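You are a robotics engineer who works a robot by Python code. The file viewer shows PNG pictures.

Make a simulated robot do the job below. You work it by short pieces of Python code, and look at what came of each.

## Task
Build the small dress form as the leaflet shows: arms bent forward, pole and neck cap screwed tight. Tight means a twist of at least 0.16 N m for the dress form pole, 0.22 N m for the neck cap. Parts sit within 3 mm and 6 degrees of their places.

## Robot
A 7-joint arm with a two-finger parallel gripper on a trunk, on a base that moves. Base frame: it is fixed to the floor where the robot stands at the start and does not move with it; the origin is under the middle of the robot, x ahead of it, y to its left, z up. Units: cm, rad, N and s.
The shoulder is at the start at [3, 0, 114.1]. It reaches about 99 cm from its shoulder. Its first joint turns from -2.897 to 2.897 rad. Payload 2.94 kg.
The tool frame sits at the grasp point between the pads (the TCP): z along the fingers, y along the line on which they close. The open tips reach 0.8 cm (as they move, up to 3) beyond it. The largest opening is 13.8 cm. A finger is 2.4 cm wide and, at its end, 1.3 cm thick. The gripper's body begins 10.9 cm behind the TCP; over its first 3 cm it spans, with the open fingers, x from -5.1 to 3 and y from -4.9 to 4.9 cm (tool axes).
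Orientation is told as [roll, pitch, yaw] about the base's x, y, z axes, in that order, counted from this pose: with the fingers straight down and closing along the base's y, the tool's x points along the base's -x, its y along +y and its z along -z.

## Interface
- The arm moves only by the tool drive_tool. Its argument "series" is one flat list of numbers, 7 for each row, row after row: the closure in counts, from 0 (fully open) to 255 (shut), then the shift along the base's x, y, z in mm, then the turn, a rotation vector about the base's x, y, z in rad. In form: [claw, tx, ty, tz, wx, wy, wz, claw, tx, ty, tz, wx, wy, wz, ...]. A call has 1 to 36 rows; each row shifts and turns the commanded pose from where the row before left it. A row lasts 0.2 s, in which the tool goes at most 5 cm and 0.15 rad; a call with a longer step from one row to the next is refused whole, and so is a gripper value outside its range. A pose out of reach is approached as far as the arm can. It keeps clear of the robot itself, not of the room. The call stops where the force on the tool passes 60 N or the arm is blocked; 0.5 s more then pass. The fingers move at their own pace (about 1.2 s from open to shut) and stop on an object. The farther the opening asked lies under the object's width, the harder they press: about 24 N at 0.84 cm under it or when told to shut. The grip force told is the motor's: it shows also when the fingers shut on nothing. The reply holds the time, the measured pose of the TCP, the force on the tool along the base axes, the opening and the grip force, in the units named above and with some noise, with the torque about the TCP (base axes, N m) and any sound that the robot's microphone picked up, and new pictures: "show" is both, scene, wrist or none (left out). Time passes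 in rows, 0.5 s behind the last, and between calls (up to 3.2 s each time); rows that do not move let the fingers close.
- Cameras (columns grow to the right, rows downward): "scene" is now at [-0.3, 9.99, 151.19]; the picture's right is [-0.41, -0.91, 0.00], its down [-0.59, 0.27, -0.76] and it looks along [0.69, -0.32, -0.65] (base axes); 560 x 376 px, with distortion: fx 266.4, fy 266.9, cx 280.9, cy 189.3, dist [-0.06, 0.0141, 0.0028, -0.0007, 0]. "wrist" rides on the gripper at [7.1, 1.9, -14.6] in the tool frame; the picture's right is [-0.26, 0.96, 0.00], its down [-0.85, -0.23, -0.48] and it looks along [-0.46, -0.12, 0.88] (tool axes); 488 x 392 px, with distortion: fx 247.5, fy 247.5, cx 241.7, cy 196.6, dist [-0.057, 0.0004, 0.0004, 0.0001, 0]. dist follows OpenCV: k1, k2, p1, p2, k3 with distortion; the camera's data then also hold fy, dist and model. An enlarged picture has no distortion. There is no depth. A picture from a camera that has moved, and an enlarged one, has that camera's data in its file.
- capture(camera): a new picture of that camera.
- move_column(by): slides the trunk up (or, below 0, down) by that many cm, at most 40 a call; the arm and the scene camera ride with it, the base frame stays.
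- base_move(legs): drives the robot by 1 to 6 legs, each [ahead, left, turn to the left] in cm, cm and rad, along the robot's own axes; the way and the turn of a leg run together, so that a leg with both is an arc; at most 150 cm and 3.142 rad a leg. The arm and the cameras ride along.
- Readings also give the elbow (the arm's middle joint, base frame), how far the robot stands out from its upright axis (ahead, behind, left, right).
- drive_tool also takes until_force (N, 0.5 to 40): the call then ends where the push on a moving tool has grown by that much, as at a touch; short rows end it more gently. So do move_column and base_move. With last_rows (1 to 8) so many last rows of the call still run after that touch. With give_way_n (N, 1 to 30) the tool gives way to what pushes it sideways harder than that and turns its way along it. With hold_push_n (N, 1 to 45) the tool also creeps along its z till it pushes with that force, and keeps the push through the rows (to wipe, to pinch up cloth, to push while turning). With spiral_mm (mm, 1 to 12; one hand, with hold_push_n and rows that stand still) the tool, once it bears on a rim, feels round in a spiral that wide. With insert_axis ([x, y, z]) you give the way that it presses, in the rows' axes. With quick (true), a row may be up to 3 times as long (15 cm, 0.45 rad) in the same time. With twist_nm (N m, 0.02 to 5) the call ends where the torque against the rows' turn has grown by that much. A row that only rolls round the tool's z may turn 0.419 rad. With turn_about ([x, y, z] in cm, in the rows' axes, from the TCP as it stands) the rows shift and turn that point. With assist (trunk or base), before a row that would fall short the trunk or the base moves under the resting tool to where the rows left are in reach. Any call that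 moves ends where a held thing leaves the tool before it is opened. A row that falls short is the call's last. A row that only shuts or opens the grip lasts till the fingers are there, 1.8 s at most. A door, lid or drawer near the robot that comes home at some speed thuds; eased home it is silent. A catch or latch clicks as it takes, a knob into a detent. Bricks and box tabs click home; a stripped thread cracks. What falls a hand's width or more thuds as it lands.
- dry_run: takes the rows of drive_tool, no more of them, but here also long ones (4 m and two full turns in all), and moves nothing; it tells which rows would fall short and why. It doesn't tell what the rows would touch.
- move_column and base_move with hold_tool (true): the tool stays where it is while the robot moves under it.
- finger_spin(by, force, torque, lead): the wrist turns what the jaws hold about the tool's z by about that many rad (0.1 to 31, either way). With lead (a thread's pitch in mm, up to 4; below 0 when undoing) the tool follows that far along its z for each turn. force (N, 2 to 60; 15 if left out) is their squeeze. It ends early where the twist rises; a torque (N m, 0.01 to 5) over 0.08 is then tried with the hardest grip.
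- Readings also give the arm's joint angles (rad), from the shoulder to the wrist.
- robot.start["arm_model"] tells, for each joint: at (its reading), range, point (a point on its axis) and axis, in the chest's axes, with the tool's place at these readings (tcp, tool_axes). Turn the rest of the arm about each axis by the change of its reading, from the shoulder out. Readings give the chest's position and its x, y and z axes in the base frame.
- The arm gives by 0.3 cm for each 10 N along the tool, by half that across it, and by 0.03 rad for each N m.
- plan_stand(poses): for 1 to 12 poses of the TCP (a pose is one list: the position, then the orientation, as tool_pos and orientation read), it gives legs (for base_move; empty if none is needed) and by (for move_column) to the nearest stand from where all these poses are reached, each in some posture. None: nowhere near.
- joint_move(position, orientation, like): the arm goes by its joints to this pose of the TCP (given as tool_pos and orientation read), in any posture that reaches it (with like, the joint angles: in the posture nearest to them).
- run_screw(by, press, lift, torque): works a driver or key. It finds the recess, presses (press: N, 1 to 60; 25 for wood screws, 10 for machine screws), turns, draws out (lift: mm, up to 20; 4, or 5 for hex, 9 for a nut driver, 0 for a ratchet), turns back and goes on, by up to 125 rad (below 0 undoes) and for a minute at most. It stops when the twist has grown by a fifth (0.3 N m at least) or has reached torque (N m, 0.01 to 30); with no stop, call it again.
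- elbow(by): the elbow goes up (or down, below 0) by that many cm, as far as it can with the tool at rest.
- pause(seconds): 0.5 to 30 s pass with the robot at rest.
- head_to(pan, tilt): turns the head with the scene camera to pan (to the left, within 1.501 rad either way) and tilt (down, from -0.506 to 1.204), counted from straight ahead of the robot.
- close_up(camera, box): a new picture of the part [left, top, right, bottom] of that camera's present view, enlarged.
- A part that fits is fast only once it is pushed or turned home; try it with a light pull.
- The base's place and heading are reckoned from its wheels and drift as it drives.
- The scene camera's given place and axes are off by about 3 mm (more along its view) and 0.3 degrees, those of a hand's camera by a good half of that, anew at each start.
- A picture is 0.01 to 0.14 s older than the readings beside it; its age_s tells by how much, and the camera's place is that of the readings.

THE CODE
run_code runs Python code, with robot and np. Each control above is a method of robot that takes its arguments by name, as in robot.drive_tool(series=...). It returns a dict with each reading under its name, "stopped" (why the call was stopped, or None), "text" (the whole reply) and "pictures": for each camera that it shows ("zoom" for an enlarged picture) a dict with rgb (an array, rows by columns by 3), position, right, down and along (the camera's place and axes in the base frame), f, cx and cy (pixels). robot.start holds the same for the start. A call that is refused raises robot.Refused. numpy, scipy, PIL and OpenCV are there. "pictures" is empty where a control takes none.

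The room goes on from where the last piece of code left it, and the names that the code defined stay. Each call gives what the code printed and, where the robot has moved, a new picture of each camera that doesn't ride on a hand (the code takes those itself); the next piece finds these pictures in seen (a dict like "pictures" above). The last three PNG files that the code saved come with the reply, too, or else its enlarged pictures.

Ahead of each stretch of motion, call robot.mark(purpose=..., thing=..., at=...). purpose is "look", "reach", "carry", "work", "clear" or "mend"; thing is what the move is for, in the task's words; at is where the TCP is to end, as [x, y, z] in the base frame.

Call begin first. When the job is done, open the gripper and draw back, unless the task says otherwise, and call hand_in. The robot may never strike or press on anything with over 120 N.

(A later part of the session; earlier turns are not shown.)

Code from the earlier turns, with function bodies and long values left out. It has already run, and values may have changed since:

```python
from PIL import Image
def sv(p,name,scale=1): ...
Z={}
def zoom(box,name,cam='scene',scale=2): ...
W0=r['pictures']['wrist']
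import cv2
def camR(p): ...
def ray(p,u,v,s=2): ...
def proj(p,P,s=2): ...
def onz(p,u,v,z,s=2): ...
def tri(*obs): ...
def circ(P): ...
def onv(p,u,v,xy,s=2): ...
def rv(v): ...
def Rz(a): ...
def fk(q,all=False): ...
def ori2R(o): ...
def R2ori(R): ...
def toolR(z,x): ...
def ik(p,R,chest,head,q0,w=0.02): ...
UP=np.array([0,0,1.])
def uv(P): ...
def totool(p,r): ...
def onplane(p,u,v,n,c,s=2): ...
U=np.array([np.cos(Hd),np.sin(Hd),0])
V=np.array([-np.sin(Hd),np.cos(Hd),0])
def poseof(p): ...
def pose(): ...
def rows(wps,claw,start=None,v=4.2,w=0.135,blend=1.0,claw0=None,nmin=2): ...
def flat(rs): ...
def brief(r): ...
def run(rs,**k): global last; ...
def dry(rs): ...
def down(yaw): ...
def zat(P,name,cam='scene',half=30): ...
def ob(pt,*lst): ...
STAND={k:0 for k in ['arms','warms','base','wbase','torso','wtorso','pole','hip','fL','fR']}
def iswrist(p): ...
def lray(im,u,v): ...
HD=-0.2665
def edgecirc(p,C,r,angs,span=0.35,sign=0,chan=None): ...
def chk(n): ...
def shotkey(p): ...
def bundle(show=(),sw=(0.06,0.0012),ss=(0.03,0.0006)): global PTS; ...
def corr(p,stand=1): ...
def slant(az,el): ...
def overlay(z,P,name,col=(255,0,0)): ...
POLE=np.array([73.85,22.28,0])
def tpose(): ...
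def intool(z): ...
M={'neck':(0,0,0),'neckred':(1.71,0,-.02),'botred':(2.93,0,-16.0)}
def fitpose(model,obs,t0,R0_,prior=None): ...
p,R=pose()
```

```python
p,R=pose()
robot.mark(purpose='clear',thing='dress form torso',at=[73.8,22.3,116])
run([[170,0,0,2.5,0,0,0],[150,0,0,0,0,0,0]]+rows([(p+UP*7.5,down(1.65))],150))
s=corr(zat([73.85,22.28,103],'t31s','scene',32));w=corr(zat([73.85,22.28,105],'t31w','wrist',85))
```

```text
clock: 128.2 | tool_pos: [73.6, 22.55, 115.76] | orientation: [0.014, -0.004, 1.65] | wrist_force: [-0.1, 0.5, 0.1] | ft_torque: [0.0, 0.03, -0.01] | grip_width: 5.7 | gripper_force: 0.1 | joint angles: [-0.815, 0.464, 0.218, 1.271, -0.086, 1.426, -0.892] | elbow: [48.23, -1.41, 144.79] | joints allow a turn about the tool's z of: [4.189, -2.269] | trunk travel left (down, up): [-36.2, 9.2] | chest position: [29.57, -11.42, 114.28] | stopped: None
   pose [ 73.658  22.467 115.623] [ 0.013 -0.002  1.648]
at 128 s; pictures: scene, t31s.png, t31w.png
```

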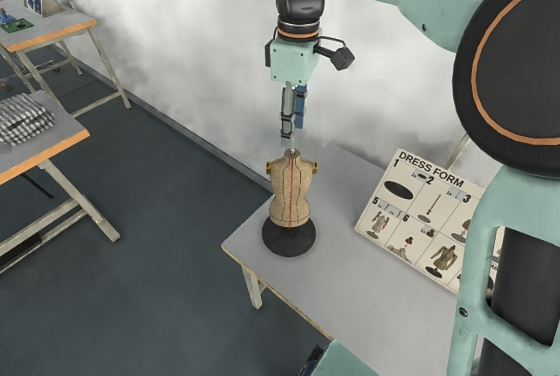

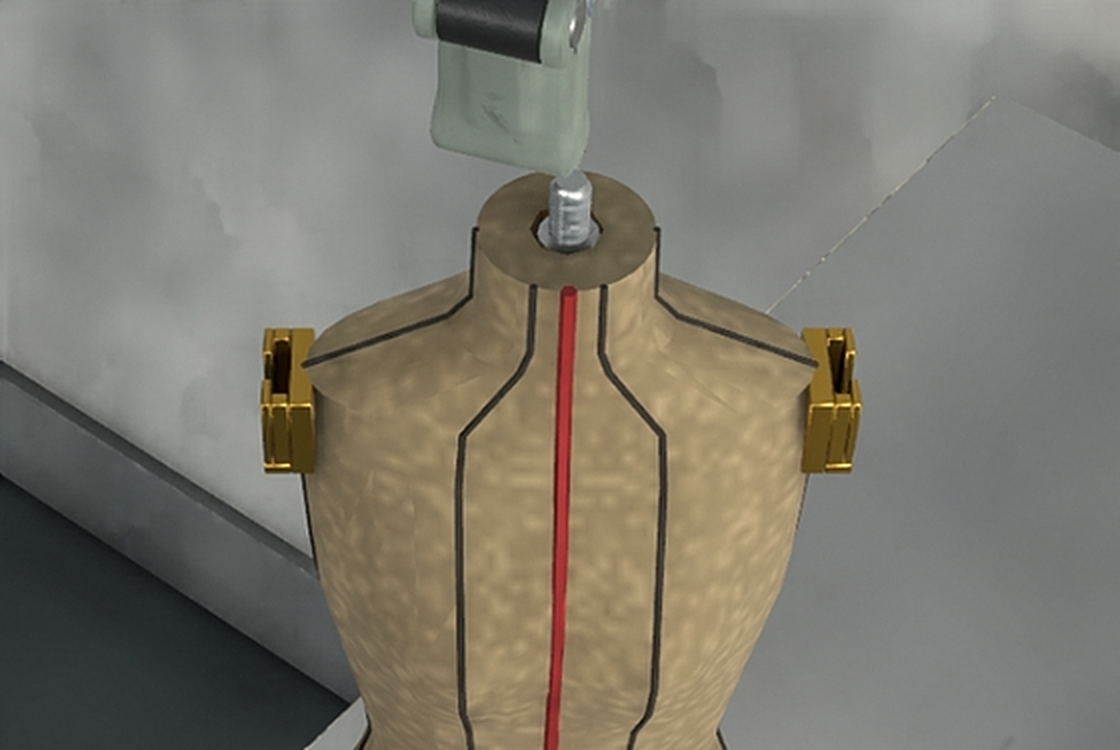

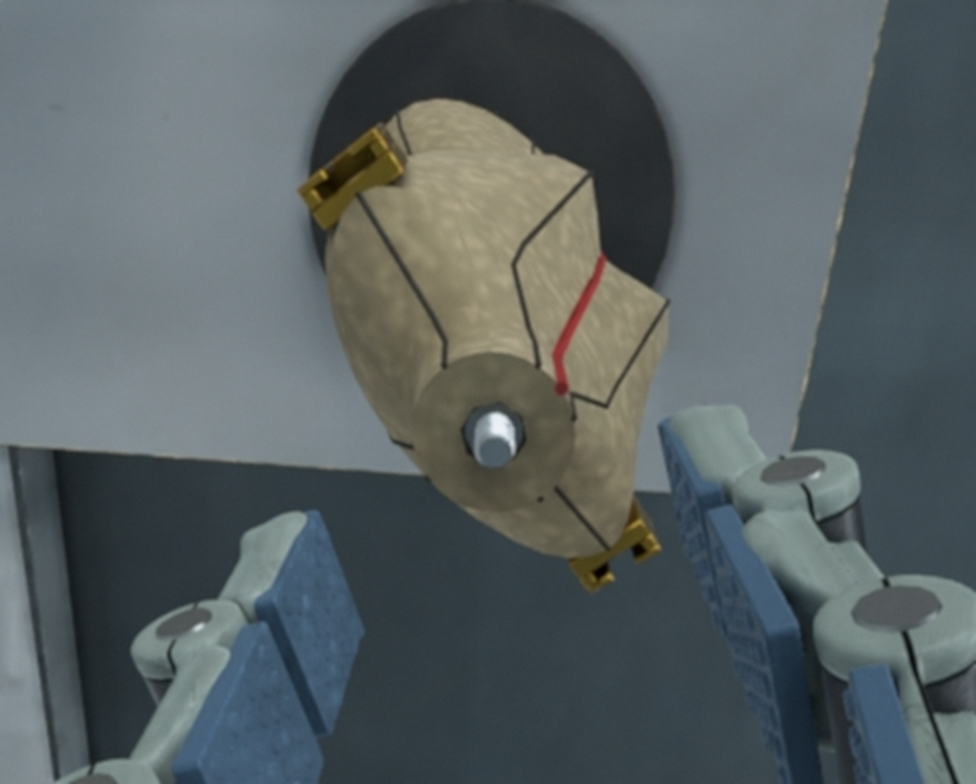

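```python
tT,RT=fitpose(M,[('Lseam',s,816,364),('Rseam',s,304,364),('Lneck',s,657,228),('Rneck',s,475,229),('neckred',s,569,290),('Lof',s,860,403),('Rof',s,262,403),('Lob',s,852,329),('Rob',s,265,329),('neckred',w,561,389),('Lseam',w,359,195),('Rseam',w,610,548),('Lbust',w,591,174),('Rbust',w,668,301),('Lof',w,381,126),('Lob',w,299,190),('Rof',w,661,549),('Rob',w,590,592)],POLE+UP*107.8,Rz(np.radians(204)))
print(tT,RT[:,2],np.degrees(np.arctan2(RT[1,0],RT[0,0]))%360)
def crops(lst,name,half=50,k=4):
    out=[]
    for im,u,v in lst:
        a=cv2.resize((Z[im] if isinstance(im,str) else im)['rgb'],None,fx=2,fy=2,interpolation=cv2.INTER_CUBIC);a=cv2.copyMakeBorder(a,half,half,half,half,cv2.BORDER_CONSTANT)[v:v+2*half,u:u+2*half]
        out.append(cv2.resize(a,None,fx=k,fy=k,interpolation=cv2.INTER_CUBIC))
    while len(out)%3:out.append(out[0]*0)
    Image.fromarray(np.vstack([np.hstack(out[i:i+3]) for i in range(0,len(out),3)])).save(name+'.png')
    def back(X,Y):
        n=2*half*k;i=int(Y//n)*3+int(X//n);im,u,v=lst[i];return im,u-half+(X%n+.5)/k-.5,v-half+(Y%n+.5)/k-.5
    return back
bk=crops([('arms1',264,282),('wpole1',79,92),('a2w',163,396),('t24w',62,669),('arms1',744,155),('warms1',265,681)],'c')
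```

```text
res mm [0.372 0.309 0.844 0.506 0.452 0.59  0.425 0.461 0.424 0.777 1.096 0.409 0.747 0.431 1.646 1.037 0.216 0.338]
[ 73.765  22.367 107.882] [-0.005 -0.003  1.   ] 203.7625077763907
at 128 s; pictures: c.png
```

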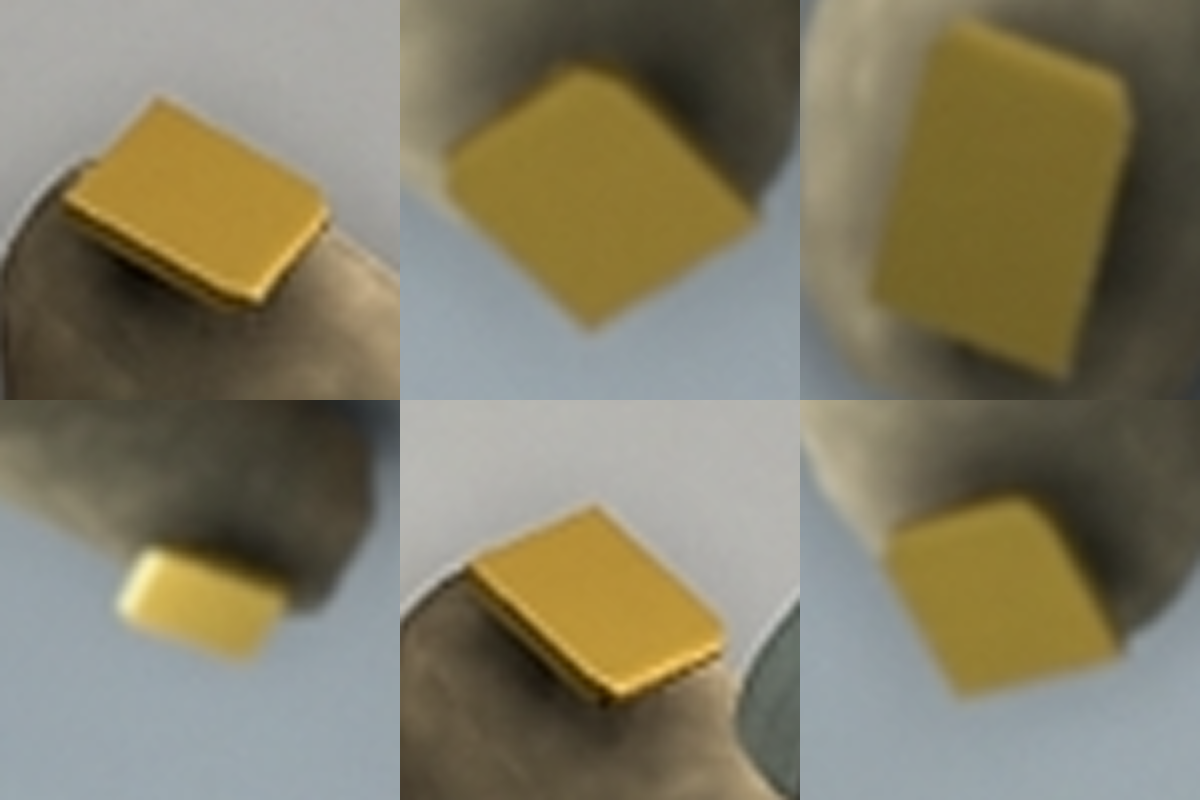

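```python
def T(*o): return tri(*[(corr(Z[i],STAND.get(i,1)) if isinstance(i,str) else i,u,v) for i,u,v in o])
c1=[T(bk(66,198),bk(760,222),bk(1066,381)),T(bk(160,96),bk(590,332),bk(872,297)),T(bk(260,297),bk(580,66),bk(1120,80)),T(bk(329,208),bk(448,160),bk(957,18))]
c2=[T(bk(470,561),bk(1124,656)),T(bk(595,505),bk(961,700)),T(bk(619,695),bk(1022,497)),T(bk(724,642),bk(891,533))]
for c in (c1,c2):
    P=np.array([x[0] for x in c]);print(P,[x[1].max().round(2) for x in c]);d=P[0]+P[1]-P[2]-P[3];e=P[0]+P[2]-P[1]-P[3];print('centre',P.mean(0),'len',np.linalg.norm(d)/2,'w',np.linalg.norm(P[0]-P[1]),'az',np.degrees(np.arctan2(d[1],d[0])),d/np.linalg.norm(d),e/np.linalg.norm(e))
print('el1',T(('arms1',497,487),('warms1',651,380)),'wr1',T(('arms1',808,585),('warms1',366,231)),'sh1',T(('arms1',270,328),('warms1',820,573),('a2w',177,375)))
for n,im,q in [('el2','warms1',(155,406)),('sh2','warms1',(271,628)),('sh2l','warms1',(222,652)),('sh2r','warms1',(319,608)),('wr2','warms1',(137,113)),('sh1l','a2w',(113,358)),('sh1r','a2w',(234,395)),('u1l','a2w',(208,50)),('u1r','a2w',(316,82))]:print(n,onz(corr(Z[im]),*q,73.25))
def iksw(p,R,chest,head,qs):
    q,e=ik(p,R,chest,head,np.array(qs,float),0.01);return q,e
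for u_,v_,h in [(31.5,-3.2,114),(31.5,-3.2,104),(33.5,-14,108),(33.5,-14,114),(33.5,-38,108),(33.5,-38,114)]:
  for nm,P,a in [('arm1',[61.7,-54.4,73.35],7),('arm2',[54.8,-70.3,73.35],-14)]:
    if (nm=='arm1')==(v_<-20):continue
    for b in (26,30):
        R=slant(np.radians(a+180),np.radians(b));q,e=iksw(np.array(P)-R[:,2]*2.9,R,U*u_+V*v_+UP*h,HD,[.3,1.4,0,.8,0,1.8,0]);print(u_,v_,h,nm,b,q,round(e,3))
```

```text
[[ 64.165 -53.389  75.103]
 [ 64.336 -54.745  75.135]
 [ 62.482 -53.79   75.184]
 [ 62.676 -54.879  75.204]] [np.float64(0.03), np.float64(0.02), np.float64(0.02), np.float64(0.04)]
centre [ 63.415 -54.201  75.156] len 1.694312578500743 w 1.3670609552402504 az 9.078043611529464 [ 0.987  0.158 -0.044] [-0.148  0.989 -0.021]
[[ 57.521 -70.225  75.114]
 [ 57.228 -71.627  75.062]
 [ 55.891 -69.995  75.073]
 [ 55.592 -71.004  75.228]] [np.float64(0.03), np.float64(0.02), np.float64(0.03), np.float64(0.05)]
centre [ 56.558 -70.713  75.119] len 1.6893452374191766 w 1.4336416453639709 az -14.63417870486188 [ 0.967 -0.252 -0.037] [ 0.238  0.97  -0.041]
el1 (array([ 54.461, -55.21 ,  73.133]), array([0.037, 0.037])) wr1 (array([ 46.294, -59.77 ,  72.988]), array([0.015, 0.015])) sh1 (array([ 62.785, -54.126,  73.538]), array([0.067, 0.065, 0.056]))
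el2 [ 47.613 -68.481  73.25 ]
sh2 [ 55.9   -70.462  73.25 ]
sh2l [ 55.851 -72.41   73.25 ]
sh2r [ 56.056 -68.664  73.25 ]
wr2 [ 40.116 -63.02   73.25 ]
sh1l [ 63.164 -55.936  73.25 ]
sh1r [ 62.439 -52.567  73.25 ]
u1l [ 56.11 -56.51  73.25]
u1r [ 55.44  -53.729  73.25 ]
31.5 -3.2 114 arm1 26 [ 0.301  1.856 -0.313  0.193 -0.397  1.912 -0.727] 0.143
31.5 -3.2 114 arm1 30 [ 0.317  1.839 -0.297  0.194 -0.377  1.897 -0.727] 0.057
31.5 -3.2 104 arm1 26 [ 0.277  1.581 -0.249  0.502 -0.473  1.92  -0.737] 0.0
31.5 -3.2 104 arm1 30 [ 0.283  1.475 -0.199  0.668 -0.474  1.812 -0.69 ] 0.0
33.5 -14 108 arm1 26 [ 0.142  1.461 -0.106  0.888 -0.438  1.781 -0.456] 0.0
33.5 -14 108 arm1 30 [ 0.157  1.386 -0.081  0.992 -0.436  1.692 -0.433] 0.0
33.5 -14 114 arm1 26 [ 0.138  1.646 -0.141  0.681 -0.398  1.8   -0.472] 0.0
33.5 -14 114 arm1 30 [ 0.151  1.552 -0.108  0.83  -0.403  1.687 -0.439] 0.0
33.5 -38 108 arm2 26 [ 0.216  1.465 -0.04   0.874 -0.21   1.894 -0.212] 0.0
33.5 -38 108 arm2 30 [ 0.223  1.386 -0.028  0.989 -0.207  1.79  -0.198] 0.0
33.5 -38 114 arm2 26 [ 0.212  1.652 -0.06   0.662 -0.19   1.918 -0.222] 0.0
33.5 -38 114 arm2 30 [ 0.219  1.551 -0.043  0.826 -0.191  1.787 -0.202] 0.0
at 128 s; pictures: none, as the robot has not moved
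```

```python
print('TR',uv(T(('pole1',246,138),('pole',378,157),('W2',473,465))[0]),'BR',uv(T(('p2w',702,221),('torso1',738,243),('t23w',404,621))[0]),'back',uv(T(('wpole1',836,515),('p2w',410,525))[0]))
robot.mark(purpose='reach',thing='right arm of the dress form',at=[57.3,-70.9,74.8])
last=robot.base_move(legs=[[1.8,-33,0]]);print(last['text'],uv(last['chest position']))
r=robot.head_to(pan=-0.35,tilt=0.95);brief(r)
zat([52,-62,73],'a32s','scene',48)
```

```text
TR [ 94.467 -17.293] BR [ 79.611 -17.226] back [ 98.636 -17.333]
clock: 134.3
tool_pos: [70.6, 7.4, 115.69]
orientation: [0.014, -0.004, 1.65]
wrist_force: [-0.6, -0.1, -0.1]
ft_torque: [-0.03, 0.0, 0.0]
grip_width: 5.7
gripper_force: 0.0
joint angles: [-0.813, 0.464, 0.218, 1.271, -0.086, 1.424, -0.894]
elbow: [44.83, -16.58, 144.81]
the trunk leant on something, up to 12 N
trunk travel left (down, up): [-36.2, 9.2]
robot x, y, heading: [26.03, -26.25, -0.268]
stands out: [39.4, 28.3, 49.5, 28.3]
chest position: [26.4, -26.26, 114.07]
chest axes: [[0.9645, -0.2641, 0.0], [0.2641, 0.9645, 0.0], [0.0, 0.0, 1.0]]
head pan, tilt: [0.681, 0.899]
stops so far: 1
stopped in leg 1: the robot was blocked (the scanner: something stands in the base's way); the commanded pose is now the measured one [ 32.411 -18.332]
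clock: 136.0 | tool_pos: [70.6, 7.4, 115.69] | orientation: [0.014, -0.004, 1.65] | wrist_force: [0.4, -0.5, -0.2] | ft_torque: [-0.02, 0.01, 0.01] | grip_width: 5.7 | gripper_force: 0.0 | joint angles: [-0.813, 0.464, 0.218, 1.271, -0.086, 1.424, -0.894] | elbow: [44.83, -16.58, 144.81] | trunk travel left (down, up): [-36.2, 9.2] | chest position: [26.4, -26.26, 114.07] | stops so far: 1 | stopped: None
at 136 s; pictures: scene, a32s.png
```

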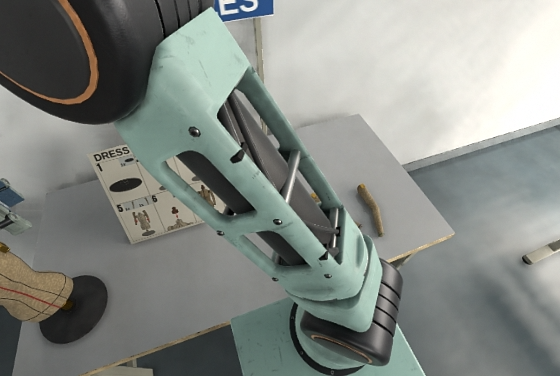

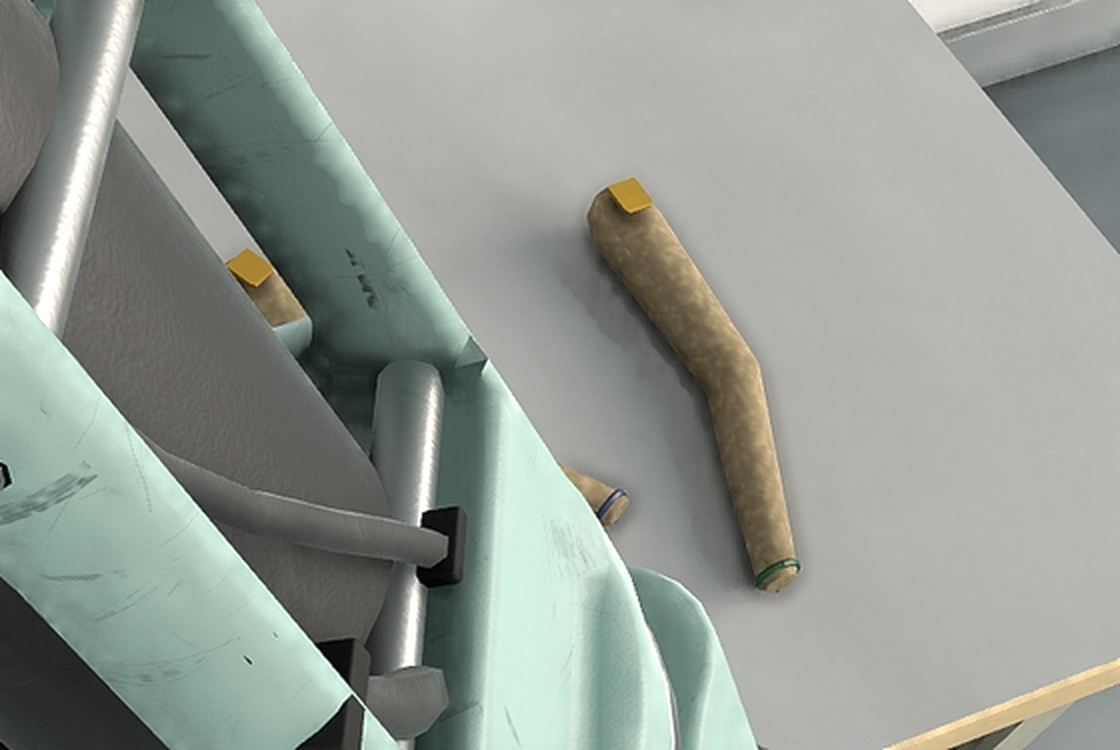

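```python
s=corr(Z['a32s']);print(onz(s,630,196,75.12),onz(s,249,268,75.16),PTS['tab2'],PTS['tab1'])
print('edge',uv(onz(s,890,745,72.05)),uv(onz(s,1118,658,72.05)))
S=corr(robot.capture(camera='scene')['pictures']['scene']);print(uv(onz(S,231,323,72.05,1)),uv(onz(S,90,372,72.05,1)))
for z in (96,98,100):print(z,uv(onz(S,231,318,z,1)),uv(onz(S,372,268,z,1)))
z=zoom([0,215,150,376],'d');overlay(z,[tT+RT@np.array(v) for v in M.values()],'d');zoom([200,250,440,376],'e')
```

```text
[ 56.584 -70.566  75.12 ] [ 63.479 -54.003  75.16 ] [ 56.569 -70.678  75.202] [ 63.478 -54.211  75.141]
edge [ 47.881 -50.835] [ 47.843 -61.622]
[47.218  0.811] [47.862 36.678]
96 [43.183 -1.977] [ 42.42  -31.502]
98 [42.745 -2.185] [ 42.011 -30.605]
100 [42.308 -2.392] [ 41.602 -29.708]
at 136 s; pictures: d.png, e.png
```

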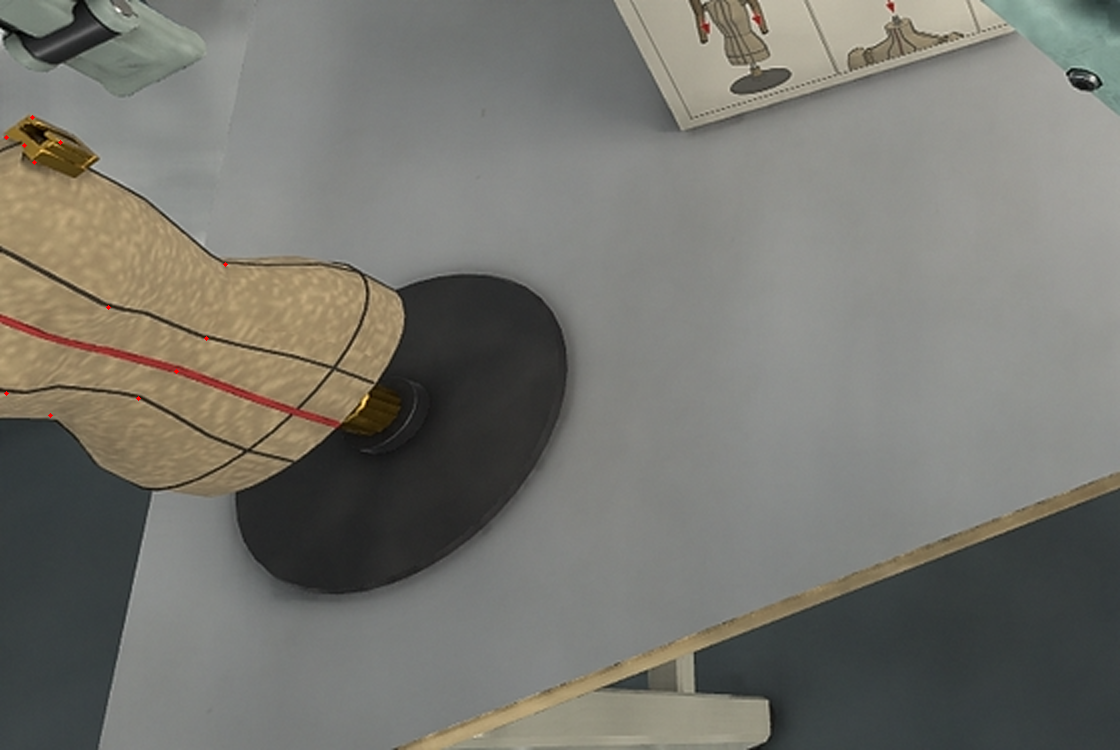

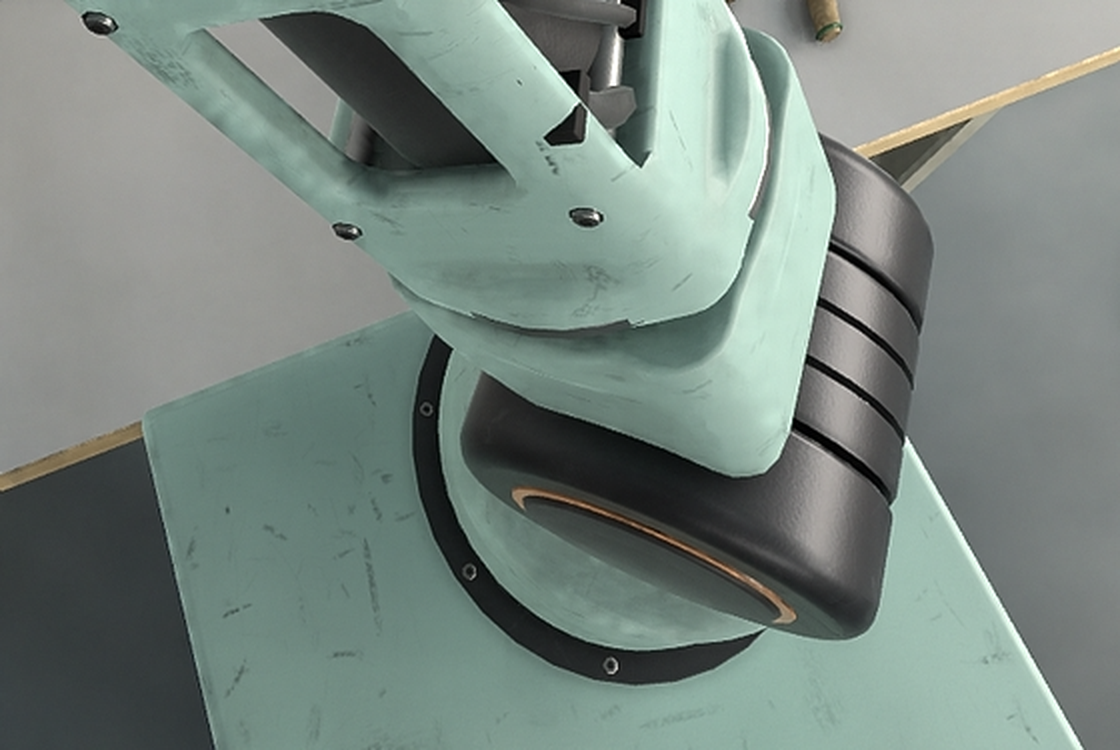

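```python
W=robot.capture(camera='wrist')['pictures']['wrist'];sv(W,'w.png',2)
for P,a in (([54.8,-70.3,73.35],-14),):
  for b in (28,):
    R=slant(np.radians(a+180),np.radians(b));print(robot.plan_stand(poses=[[float(x) for x in np.r_[np.array(P)-R[:,2]*2.9,R2ori(R)]]])['text'])
print(uv(onz(corr(W0,0),300,285,0)),uv(onz(corr(W0,0),770,287,0)))
sv(Z['h15w'],'d.png',2)
```

```text
legs: [[0.0, -22.5, 0.0]]
by: -20.0
[ 52.965 -69.677] [52.765 49.985]
at 136 s; pictures: scene, w.png, d.png
```

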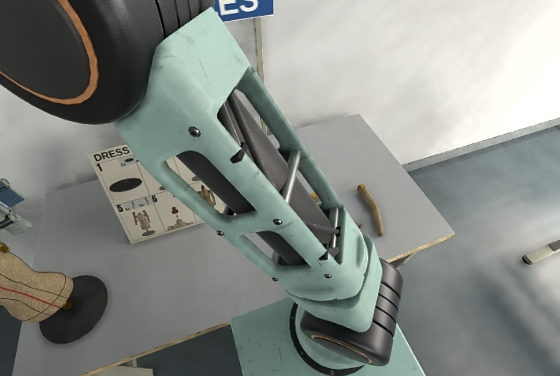

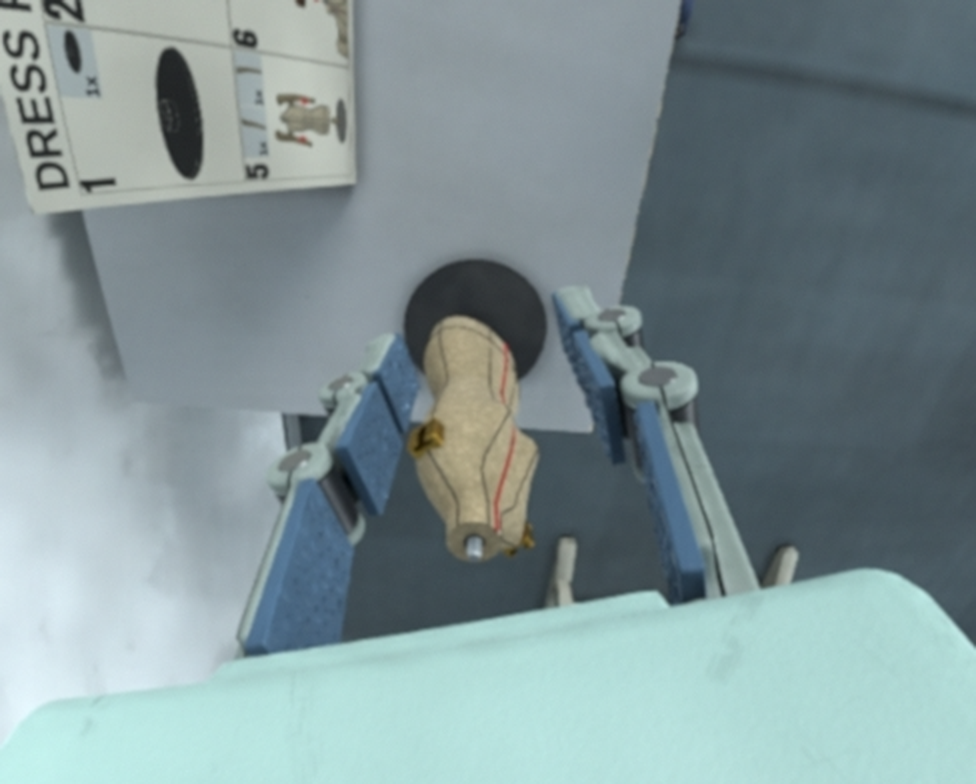

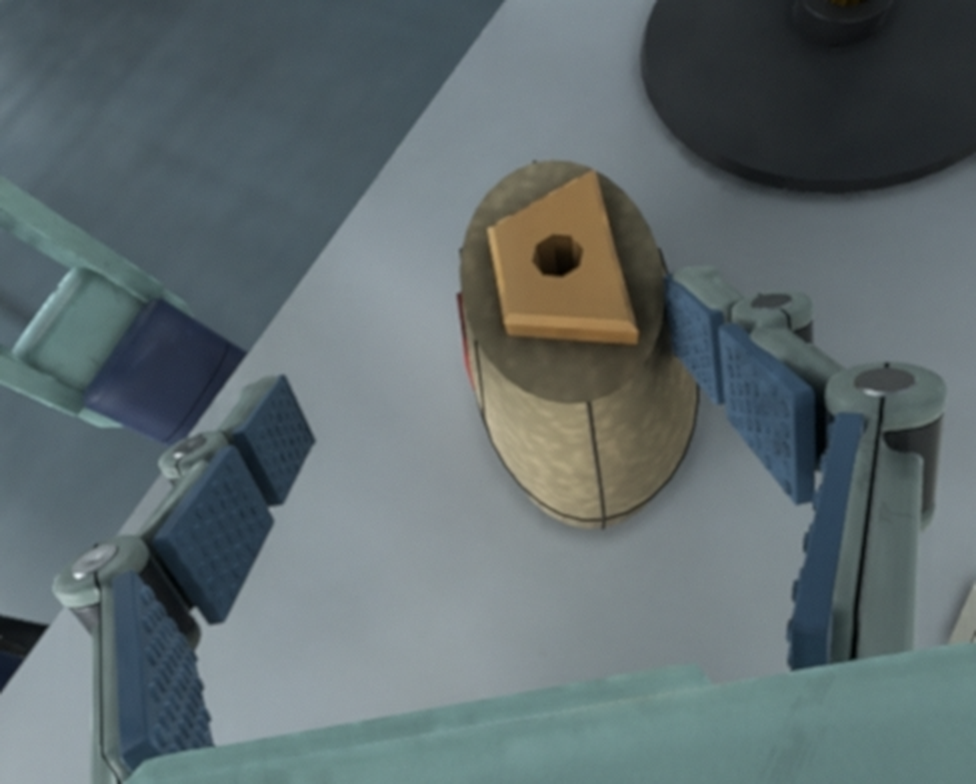

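```python
robot.mark(purpose='mend',thing='stand at the table',at=[64,-11,115.7])
last=robot.base_move(legs=[[-1.6,0,0],[0,-20,0]]);brief(last);print(uv(last['chest position']),last['robot x, y, heading'])
s=corr(zat([52,-62,73],'a33s','scene',48))
```

```text
clock: 138.8 | tool_pos: [64.02, -11.08, 115.61] | orientation: [0.014, -0.004, 1.648] | wrist_force: [-0.6, 0.1, -0.7] | ft_torque: [-0.03, 0.02, 0.03] | grip_width: 5.7 | gripper_force: 0.1 | joint angles: [-0.813, 0.464, 0.218, 1.271, -0.086, 1.424, -0.894] | elbow: [38.74, -35.03, 144.7] | trunk travel left (down, up): [-36.2, 9.2] | chest position: [19.85, -44.79, 114.35] | stops so far: 1 | stopped: None
[ 31.002 -37.935] [19.7, -44.65, -0.271]
at 139 s; pictures: scene, a33s.png
```

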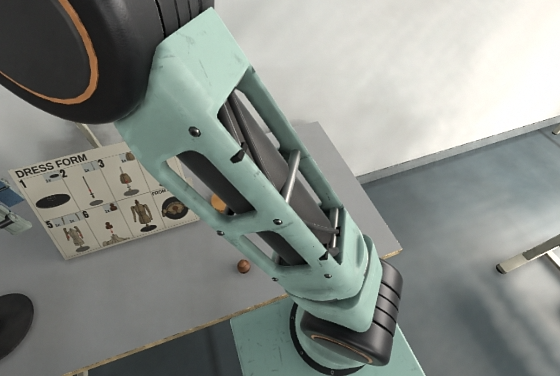

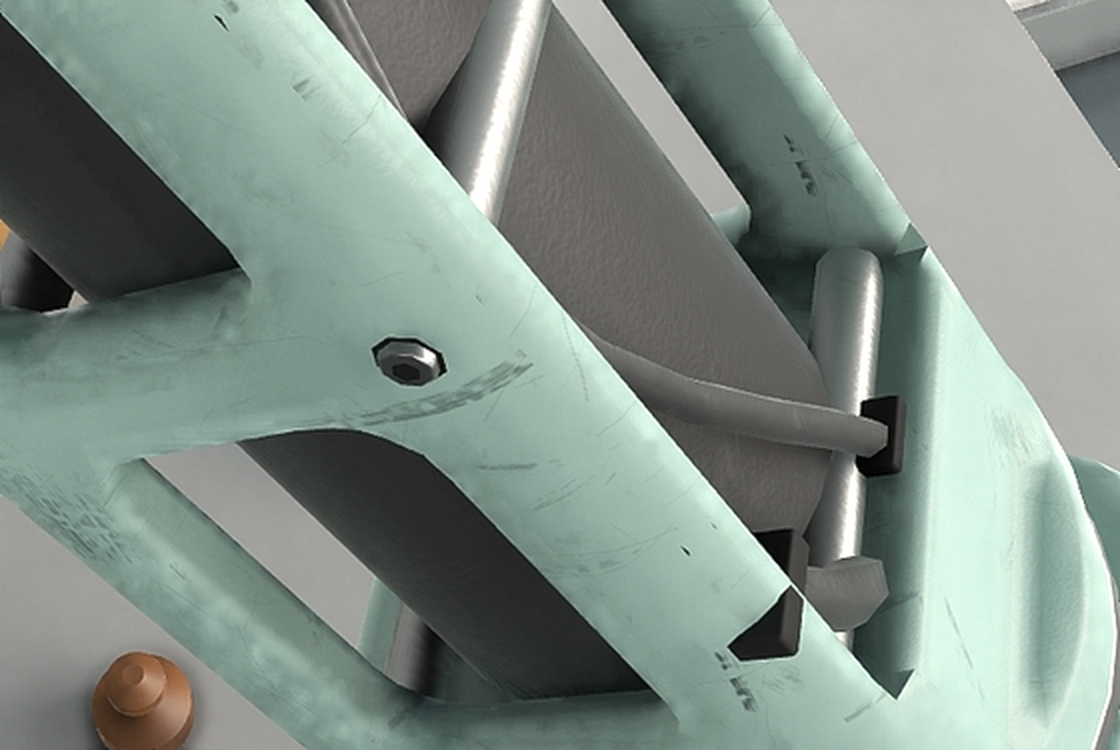

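```python
print('cap',onz(s,133,677,76.25),PTS['cap'])
def armgrasp(tab,az,b,ztab=72.05,below=1.9):
    d=np.array([np.cos(az),np.sin(az),0]);R=slant(az+np.pi,b);tip=np.array([tab[0],tab[1],ztab+0.3+1.2*np.cos(b)])-d*below
    return tip-R[:,2]*2.9,R
G2,RA=armgrasp([56.57,-70.62],np.radians(-13.8),np.radians(29));print(G2,R2ori(RA))
wp=[([60,-45,103],slant(np.radians(215),np.radians(70))),(G2+UP*15+V*3,slant(np.radians(170),np.radians(40))),(G2+UP*6,RA)]
dry(rows(wp+[(G2,RA)],150))
q,e=iksw(G2,RA,np.array([19.85,-44.79,114.2]),-0.269,[.3,1.4,0,.8,0,1.8,0]);print(q,e)
```

```text
cap [ 50.263 -40.861  76.25 ] [ 50.037 -41.358  76.229]
[ 57.188 -70.772  74.805] [ 0.     1.065 -0.241]
22 every row is in reach
[ 0.205  1.695 -0.067  0.523 -0.176  1.961 -0.237] 0.0001402058238749919
at 139 s; pictures: scene
```

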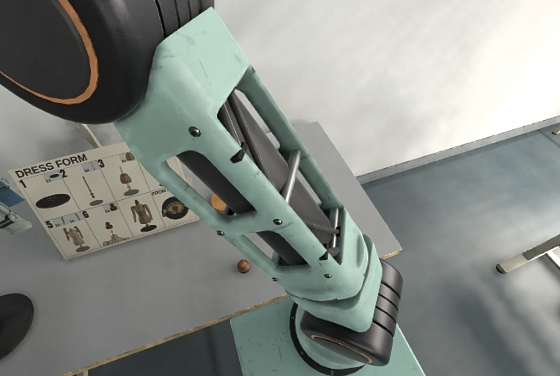

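```python
G2,RA=armgrasp([56.7,-70.3],np.radians(-13.8),np.radians(30))
robot.mark(purpose='reach',thing='right arm of the dress form',at=[float(x) for x in G2])
wp=[([60,-45,103],slant(np.radians(215),np.radians(70))),(G2+UP*15+V*3,slant(np.radians(170),np.radians(40))),(G2+UP*6,RA)]
run(rows(wp,145))
W=robot.capture(camera='wrist')['pictures']['wrist'];sv(W,'w.png',2)
w=corr(zat([54,-69.7,74.5],'a34w','wrist',70));s=corr(zat([53,-69,74],'a34s','scene',40))
```

```text
clock: 143.2 | tool_pos: [57.05, -70.6, 80.75] | orientation: [0.0, 1.05, -0.243] | wrist_force: [-0.1, 0.7, 0.6] | ft_torque: [0.0, 0.0, 0.01] | grip_width: 5.99 | gripper_force: 0.2 | joint angles: [0.089, 1.485, -0.326, 0.82, 0.04, 1.874, -0.34] | elbow: [56.16, -59.51, 114.07] | joints allow a turn about the tool's z of: [3.665, -2.967] | trunk travel left (down, up): [-36.2, 9.2] | chest position: [19.83, -44.83, 114.31] | stops so far: 1 | stopped: None
   pose [ 57.002 -70.598  80.814] [-0.006  1.05  -0.249]
at 143 s; pictures: scene, w.png, a34w.png, a34s.png
```

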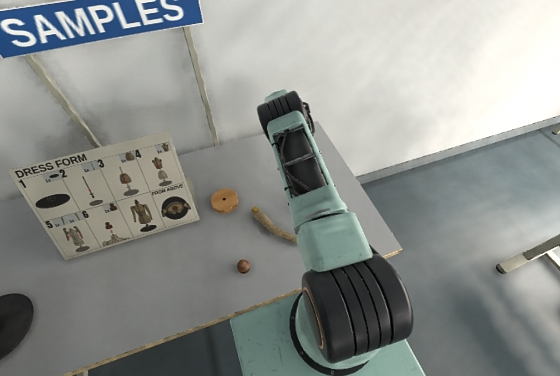

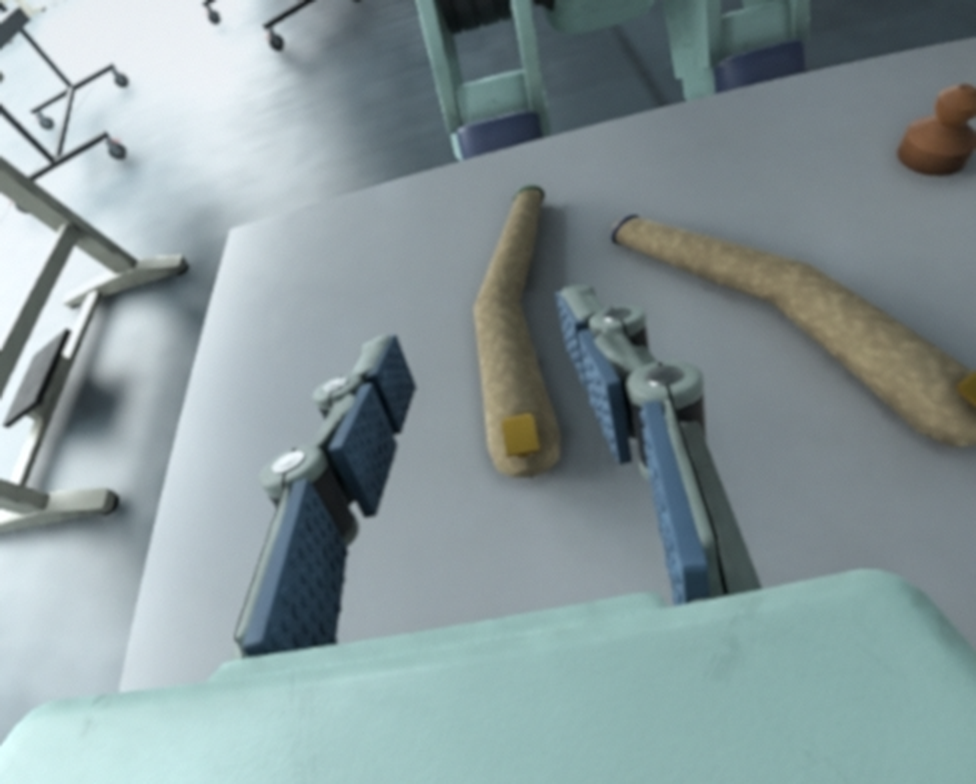

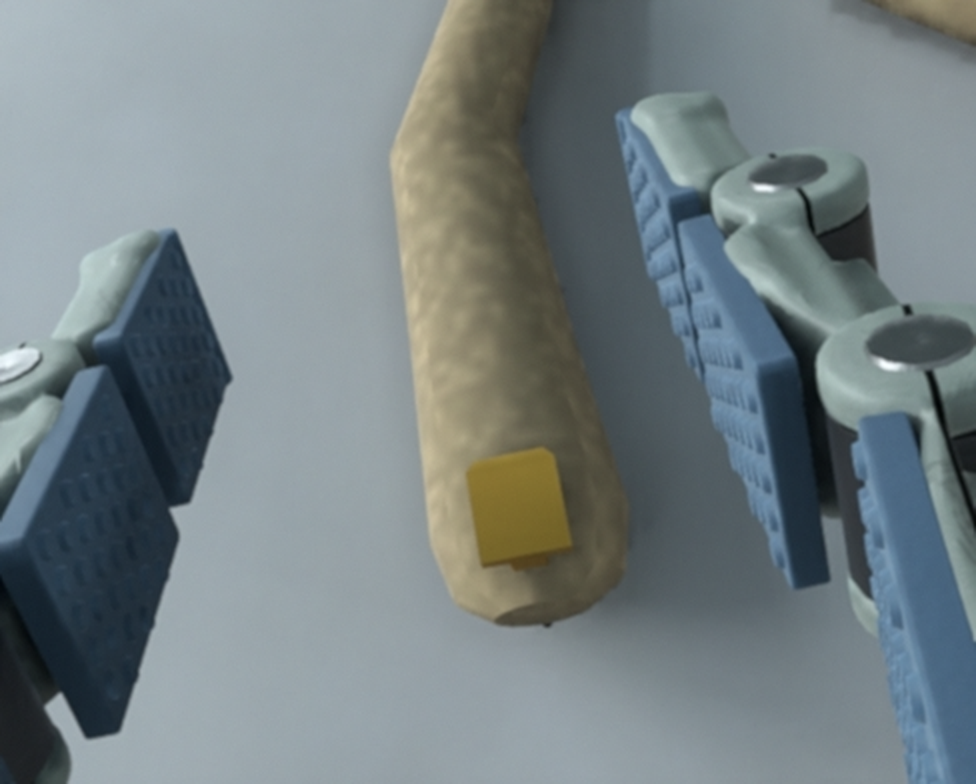

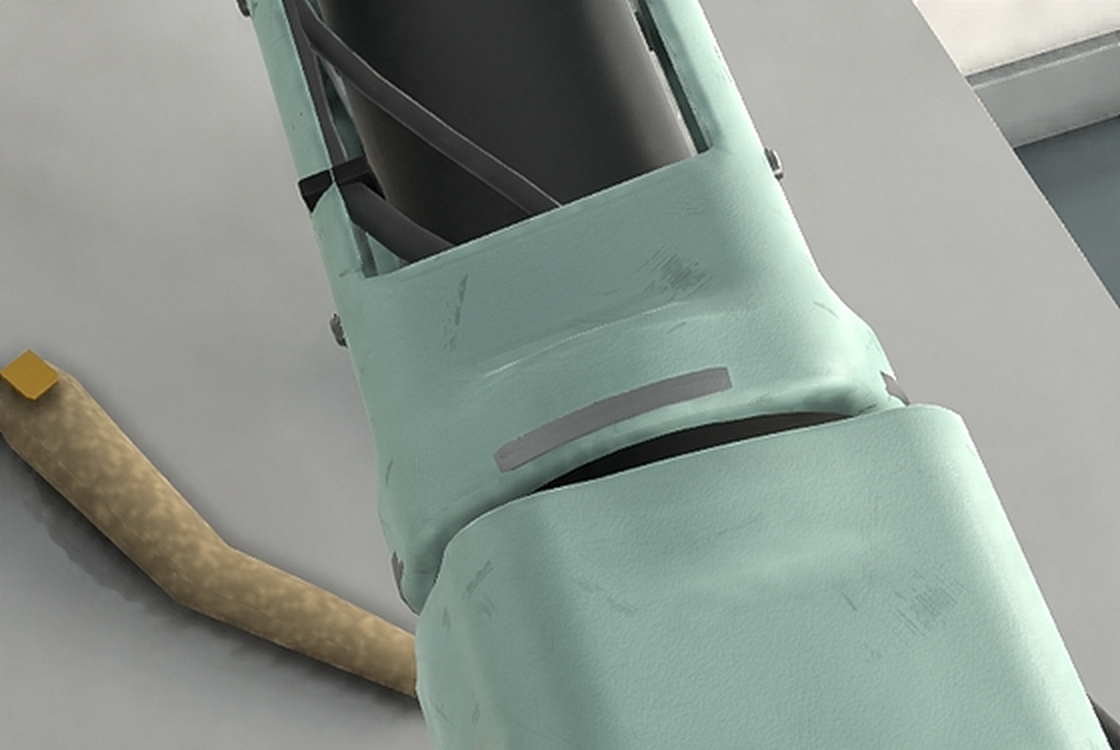

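```python
c=onz(w,518,505,75.15);print(c,[onz(w,*q,73.4) for q in [(428,530),(627,500),(391,160),(524,150)]])
w=corr(zat(c,'b34w','wrist',16));sv(Z['b34w'],'b34w.png',2)
```

```text
[ 56.702 -70.183  75.15 ] [array([ 55.505, -71.675,  73.4  ]), array([ 56.581, -68.463,  73.4  ]), array([ 47.545, -69.313,  73.4  ]), array([ 48.799, -66.9  ,  73.4  ])]
at 143 s; pictures: b34w.png
```

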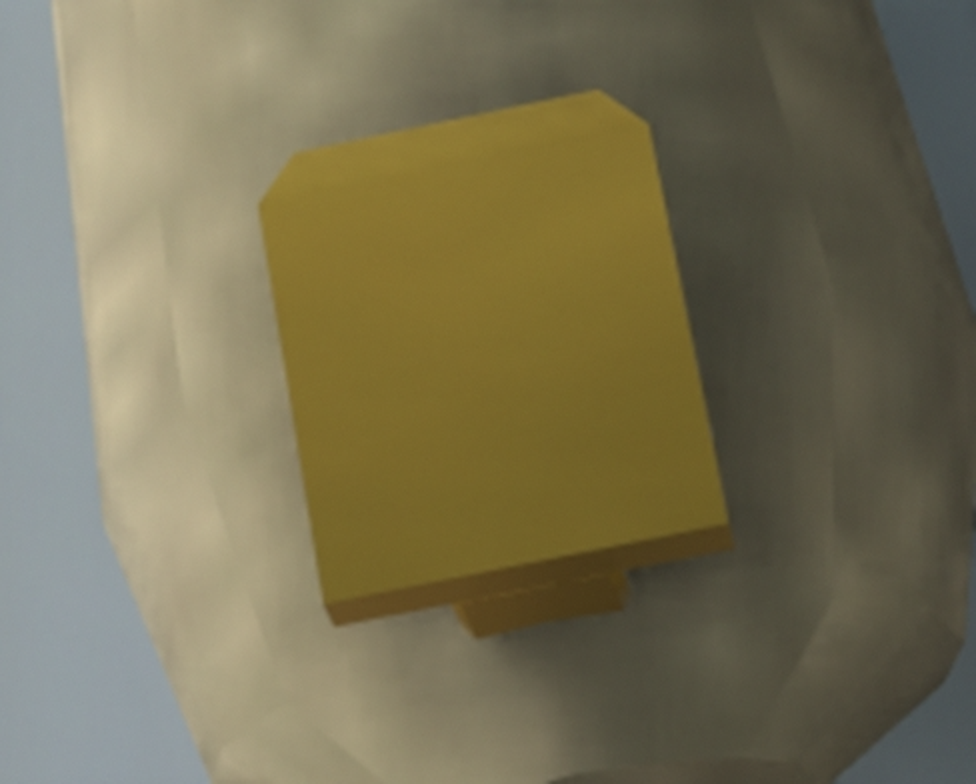

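```python
C34=[(324,603),(727,521),(259,206),(650,126),(295,154),(598,89),(335,626),(733,548)]
P=np.array([onz(w,*q,z) for q,z in zip(C34,[75.12,75.12,75.18,75.18,75.12,75.12,74.9,74.9])]);print(P,np.linalg.norm(P[0]-P[1]),np.linalg.norm(P[2]-P[3]),np.linalg.norm(P[4]-P[5]),np.linalg.norm(P[0]-P[2]))
d=P[0]+P[1]-P[2]-P[3];az=np.arctan2(d[1],d[0]);print(np.degrees(az))
cen=(P[0]+P[1]+P[4]+P[5])/4
G2,RA=armgrasp(cen,np.radians(-14.2),np.radians(30));print(G2)
p,R=pose()
rs=rows([(G2,RA)],155,start=(np.array([57.03,-70.6,80.78]),slant(np.radians(180-13.9),np.radians(30))),claw0=145,v=1.5)
run(rs,until_force=5)
w=corr(zat(cen,'b35w','wrist',22));zoom([60,20,430,317],'a35w','wrist')
```

```text
[[ 57.311 -71.086  75.12 ]
 [ 57.678 -69.722  75.12 ]
 [ 55.822 -70.699  75.18 ]
 [ 56.204 -69.33   75.18 ]
 [ 55.659 -70.501  75.12 ]
 [ 55.947 -69.427  75.12 ]
 [ 57.303 -71.088  74.9  ]
 [ 57.678 -69.733  74.9  ]] 1.4124625251486853 1.4214432500911391 1.1118057625599582 1.5398673811916852
-14.749144462814465
[ 57.242 -70.334  74.839]
clock: 145.9 | tool_pos: [57.32, -70.28, 74.93] | orientation: [-0.001, 1.051, -0.252] | wrist_force: [0.2, -0.2, 0.2] | ft_torque: [-0.01, -0.01, -0.04] | grip_width: 5.39 | gripper_force: 0.1 | joint angles: [0.124, 1.669, -0.305, 0.595, 0.058, 1.915, -0.3] | elbow: [54.97, -60.18, 107.35] | joints allow a turn about the tool's z of: [3.491, -2.967] | trunk travel left (down, up): [-36.2, 9.2] | chest position: [19.87, -44.92, 114.18] | stops so far: 1 | stopped: None
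   pose [ 57.362 -70.413  74.866] [-0.002  1.049 -0.253]
at 146 s; pictures: scene, b35w.png, a35w.png
```

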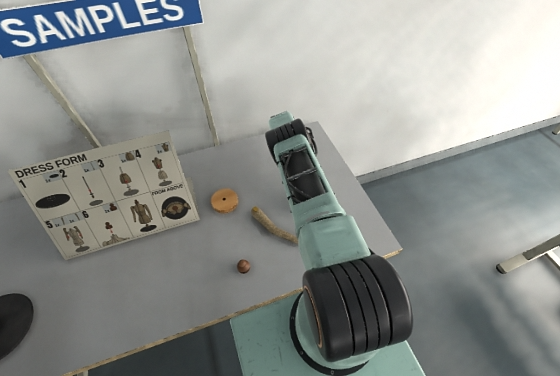

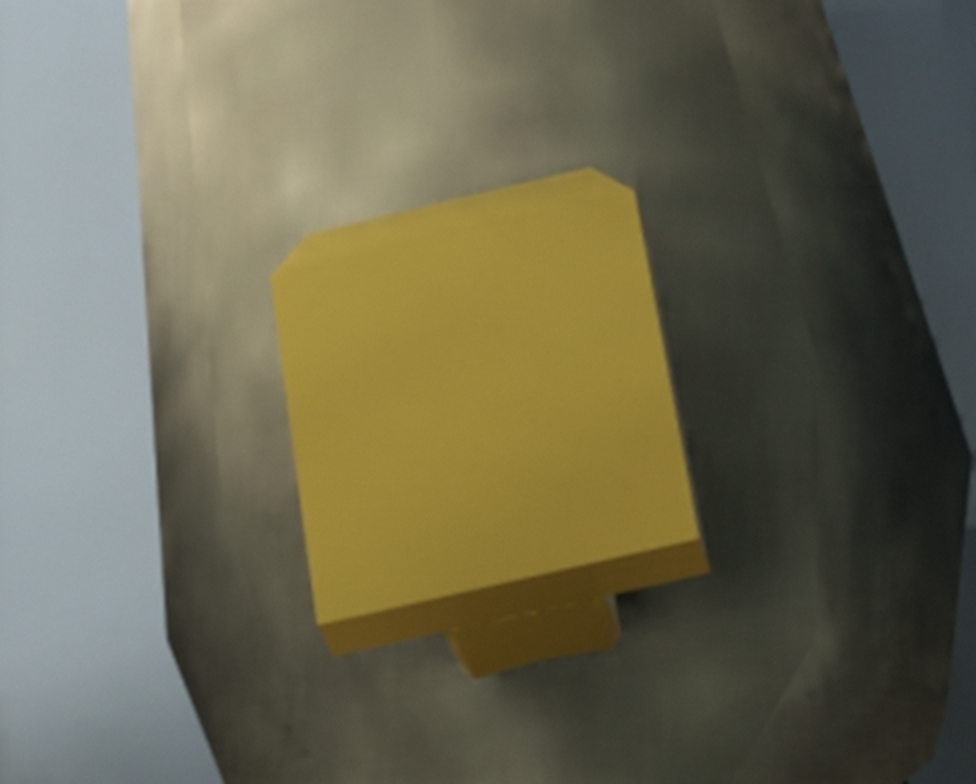

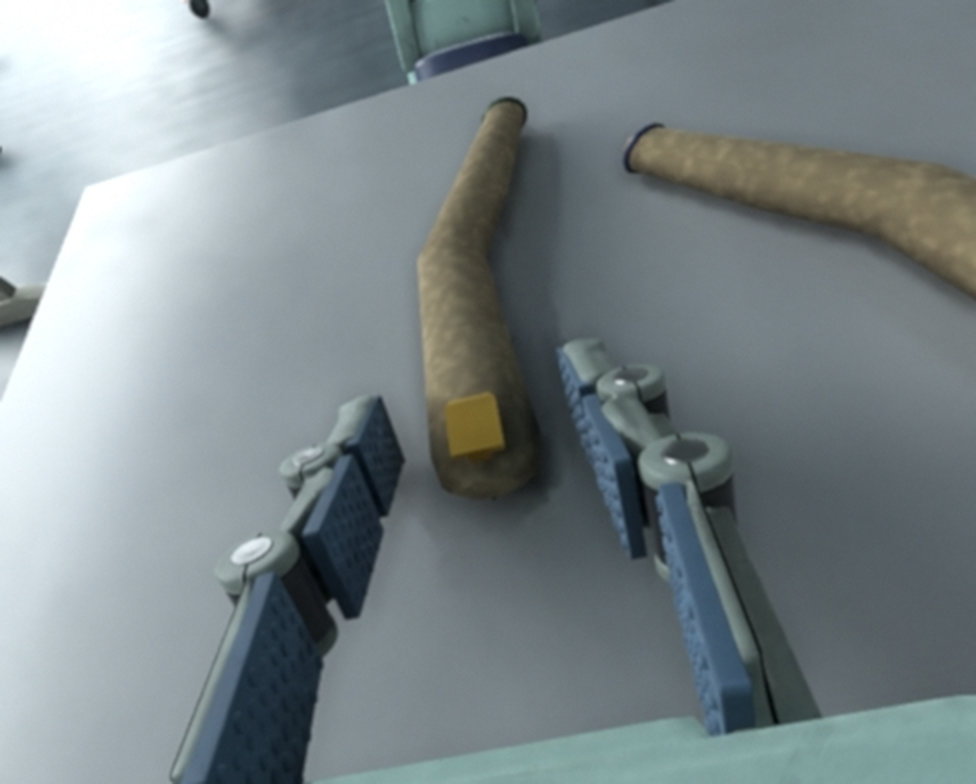

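```python
C35=[(317,624),(697,539),(271,276),(635,191),(303,236),(590,167),(331,657),(709,573)]
P=np.array([T(('b34w',*a),('b35w',*b))[0] for a,b in zip(C34,C35)]);print(P)
ex=P[1]+P[3]-P[0]-P[2];ex/=np.linalg.norm(ex);ez=P[0]+P[1]-P[2]-P[3];ez-=ex*(ez@ex);ez/=np.linalg.norm(ez);ey=np.cross(ez,ex);print(ex,ey,ez);print((P-(P[0]+P[1])/2)@np.stack([ex,ey,ez],1))
run([[180,0,0,0,0,0,0],[225,0,0,0,0,0,0],[225,0,0,0,0,0,0]])
w=corr(zat(cen,'b36w','wrist',22));BOX=None
p,R=pose();TABT=R.T@(cen-p);print(TABT)
```

```text
[[ 57.01  -71.142  74.481]
 [ 57.311 -69.712  74.326]
 [ 55.556 -70.736  74.701]
 [ 55.903 -69.317  74.627]
 [ 55.384 -70.543  74.633]
 [ 55.623 -69.417  74.537]
 [ 56.974 -71.149  74.194]
 [ 57.29  -69.716  74.051]]
[ 0.221  0.972 -0.078] [0.189 0.036 0.981] [ 0.957 -0.232 -0.175]
[[-0.734  0.022  0.008]
 [ 0.734 -0.022 -0.008]
 [-0.678 -0.022 -1.515]
 [ 0.784  0.022 -1.5  ]
 [-0.523 -0.114 -1.713]
 [ 0.632 -0.122 -1.728]
 [-0.727 -0.268  0.025]
 [ 0.748 -0.296  0.021]]
clock: 147.0 | tool_pos: [57.25, -70.23, 74.9] | orientation: [-0.001, 1.051, -0.251] | wrist_force: [0.8, 0.1, -0.5] | mean force: [0.0, -0.12, -0.05] | ft_torque: [-0.01, 0.0, -0.02] | grip_width: 3.37 | gripper_force: 24.0 | joint angles: [0.124, 1.67, -0.305, 0.592, 0.059, 1.916, -0.298] | elbow: [55.04, -60.16, 107.7] | joints allow a turn about the tool's z of: [3.491, -2.967] | trunk travel left (down, up): [-36.2, 9.2] | chest position: [19.86, -44.91, 114.18] | stops so far: 1 | stopped: None
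   pose [ 57.282 -70.207  74.908] [-0.007  1.05  -0.256]
[ 0.491 -0.136  0.432]
at 147 s; pictures: scene, b36w.png
```

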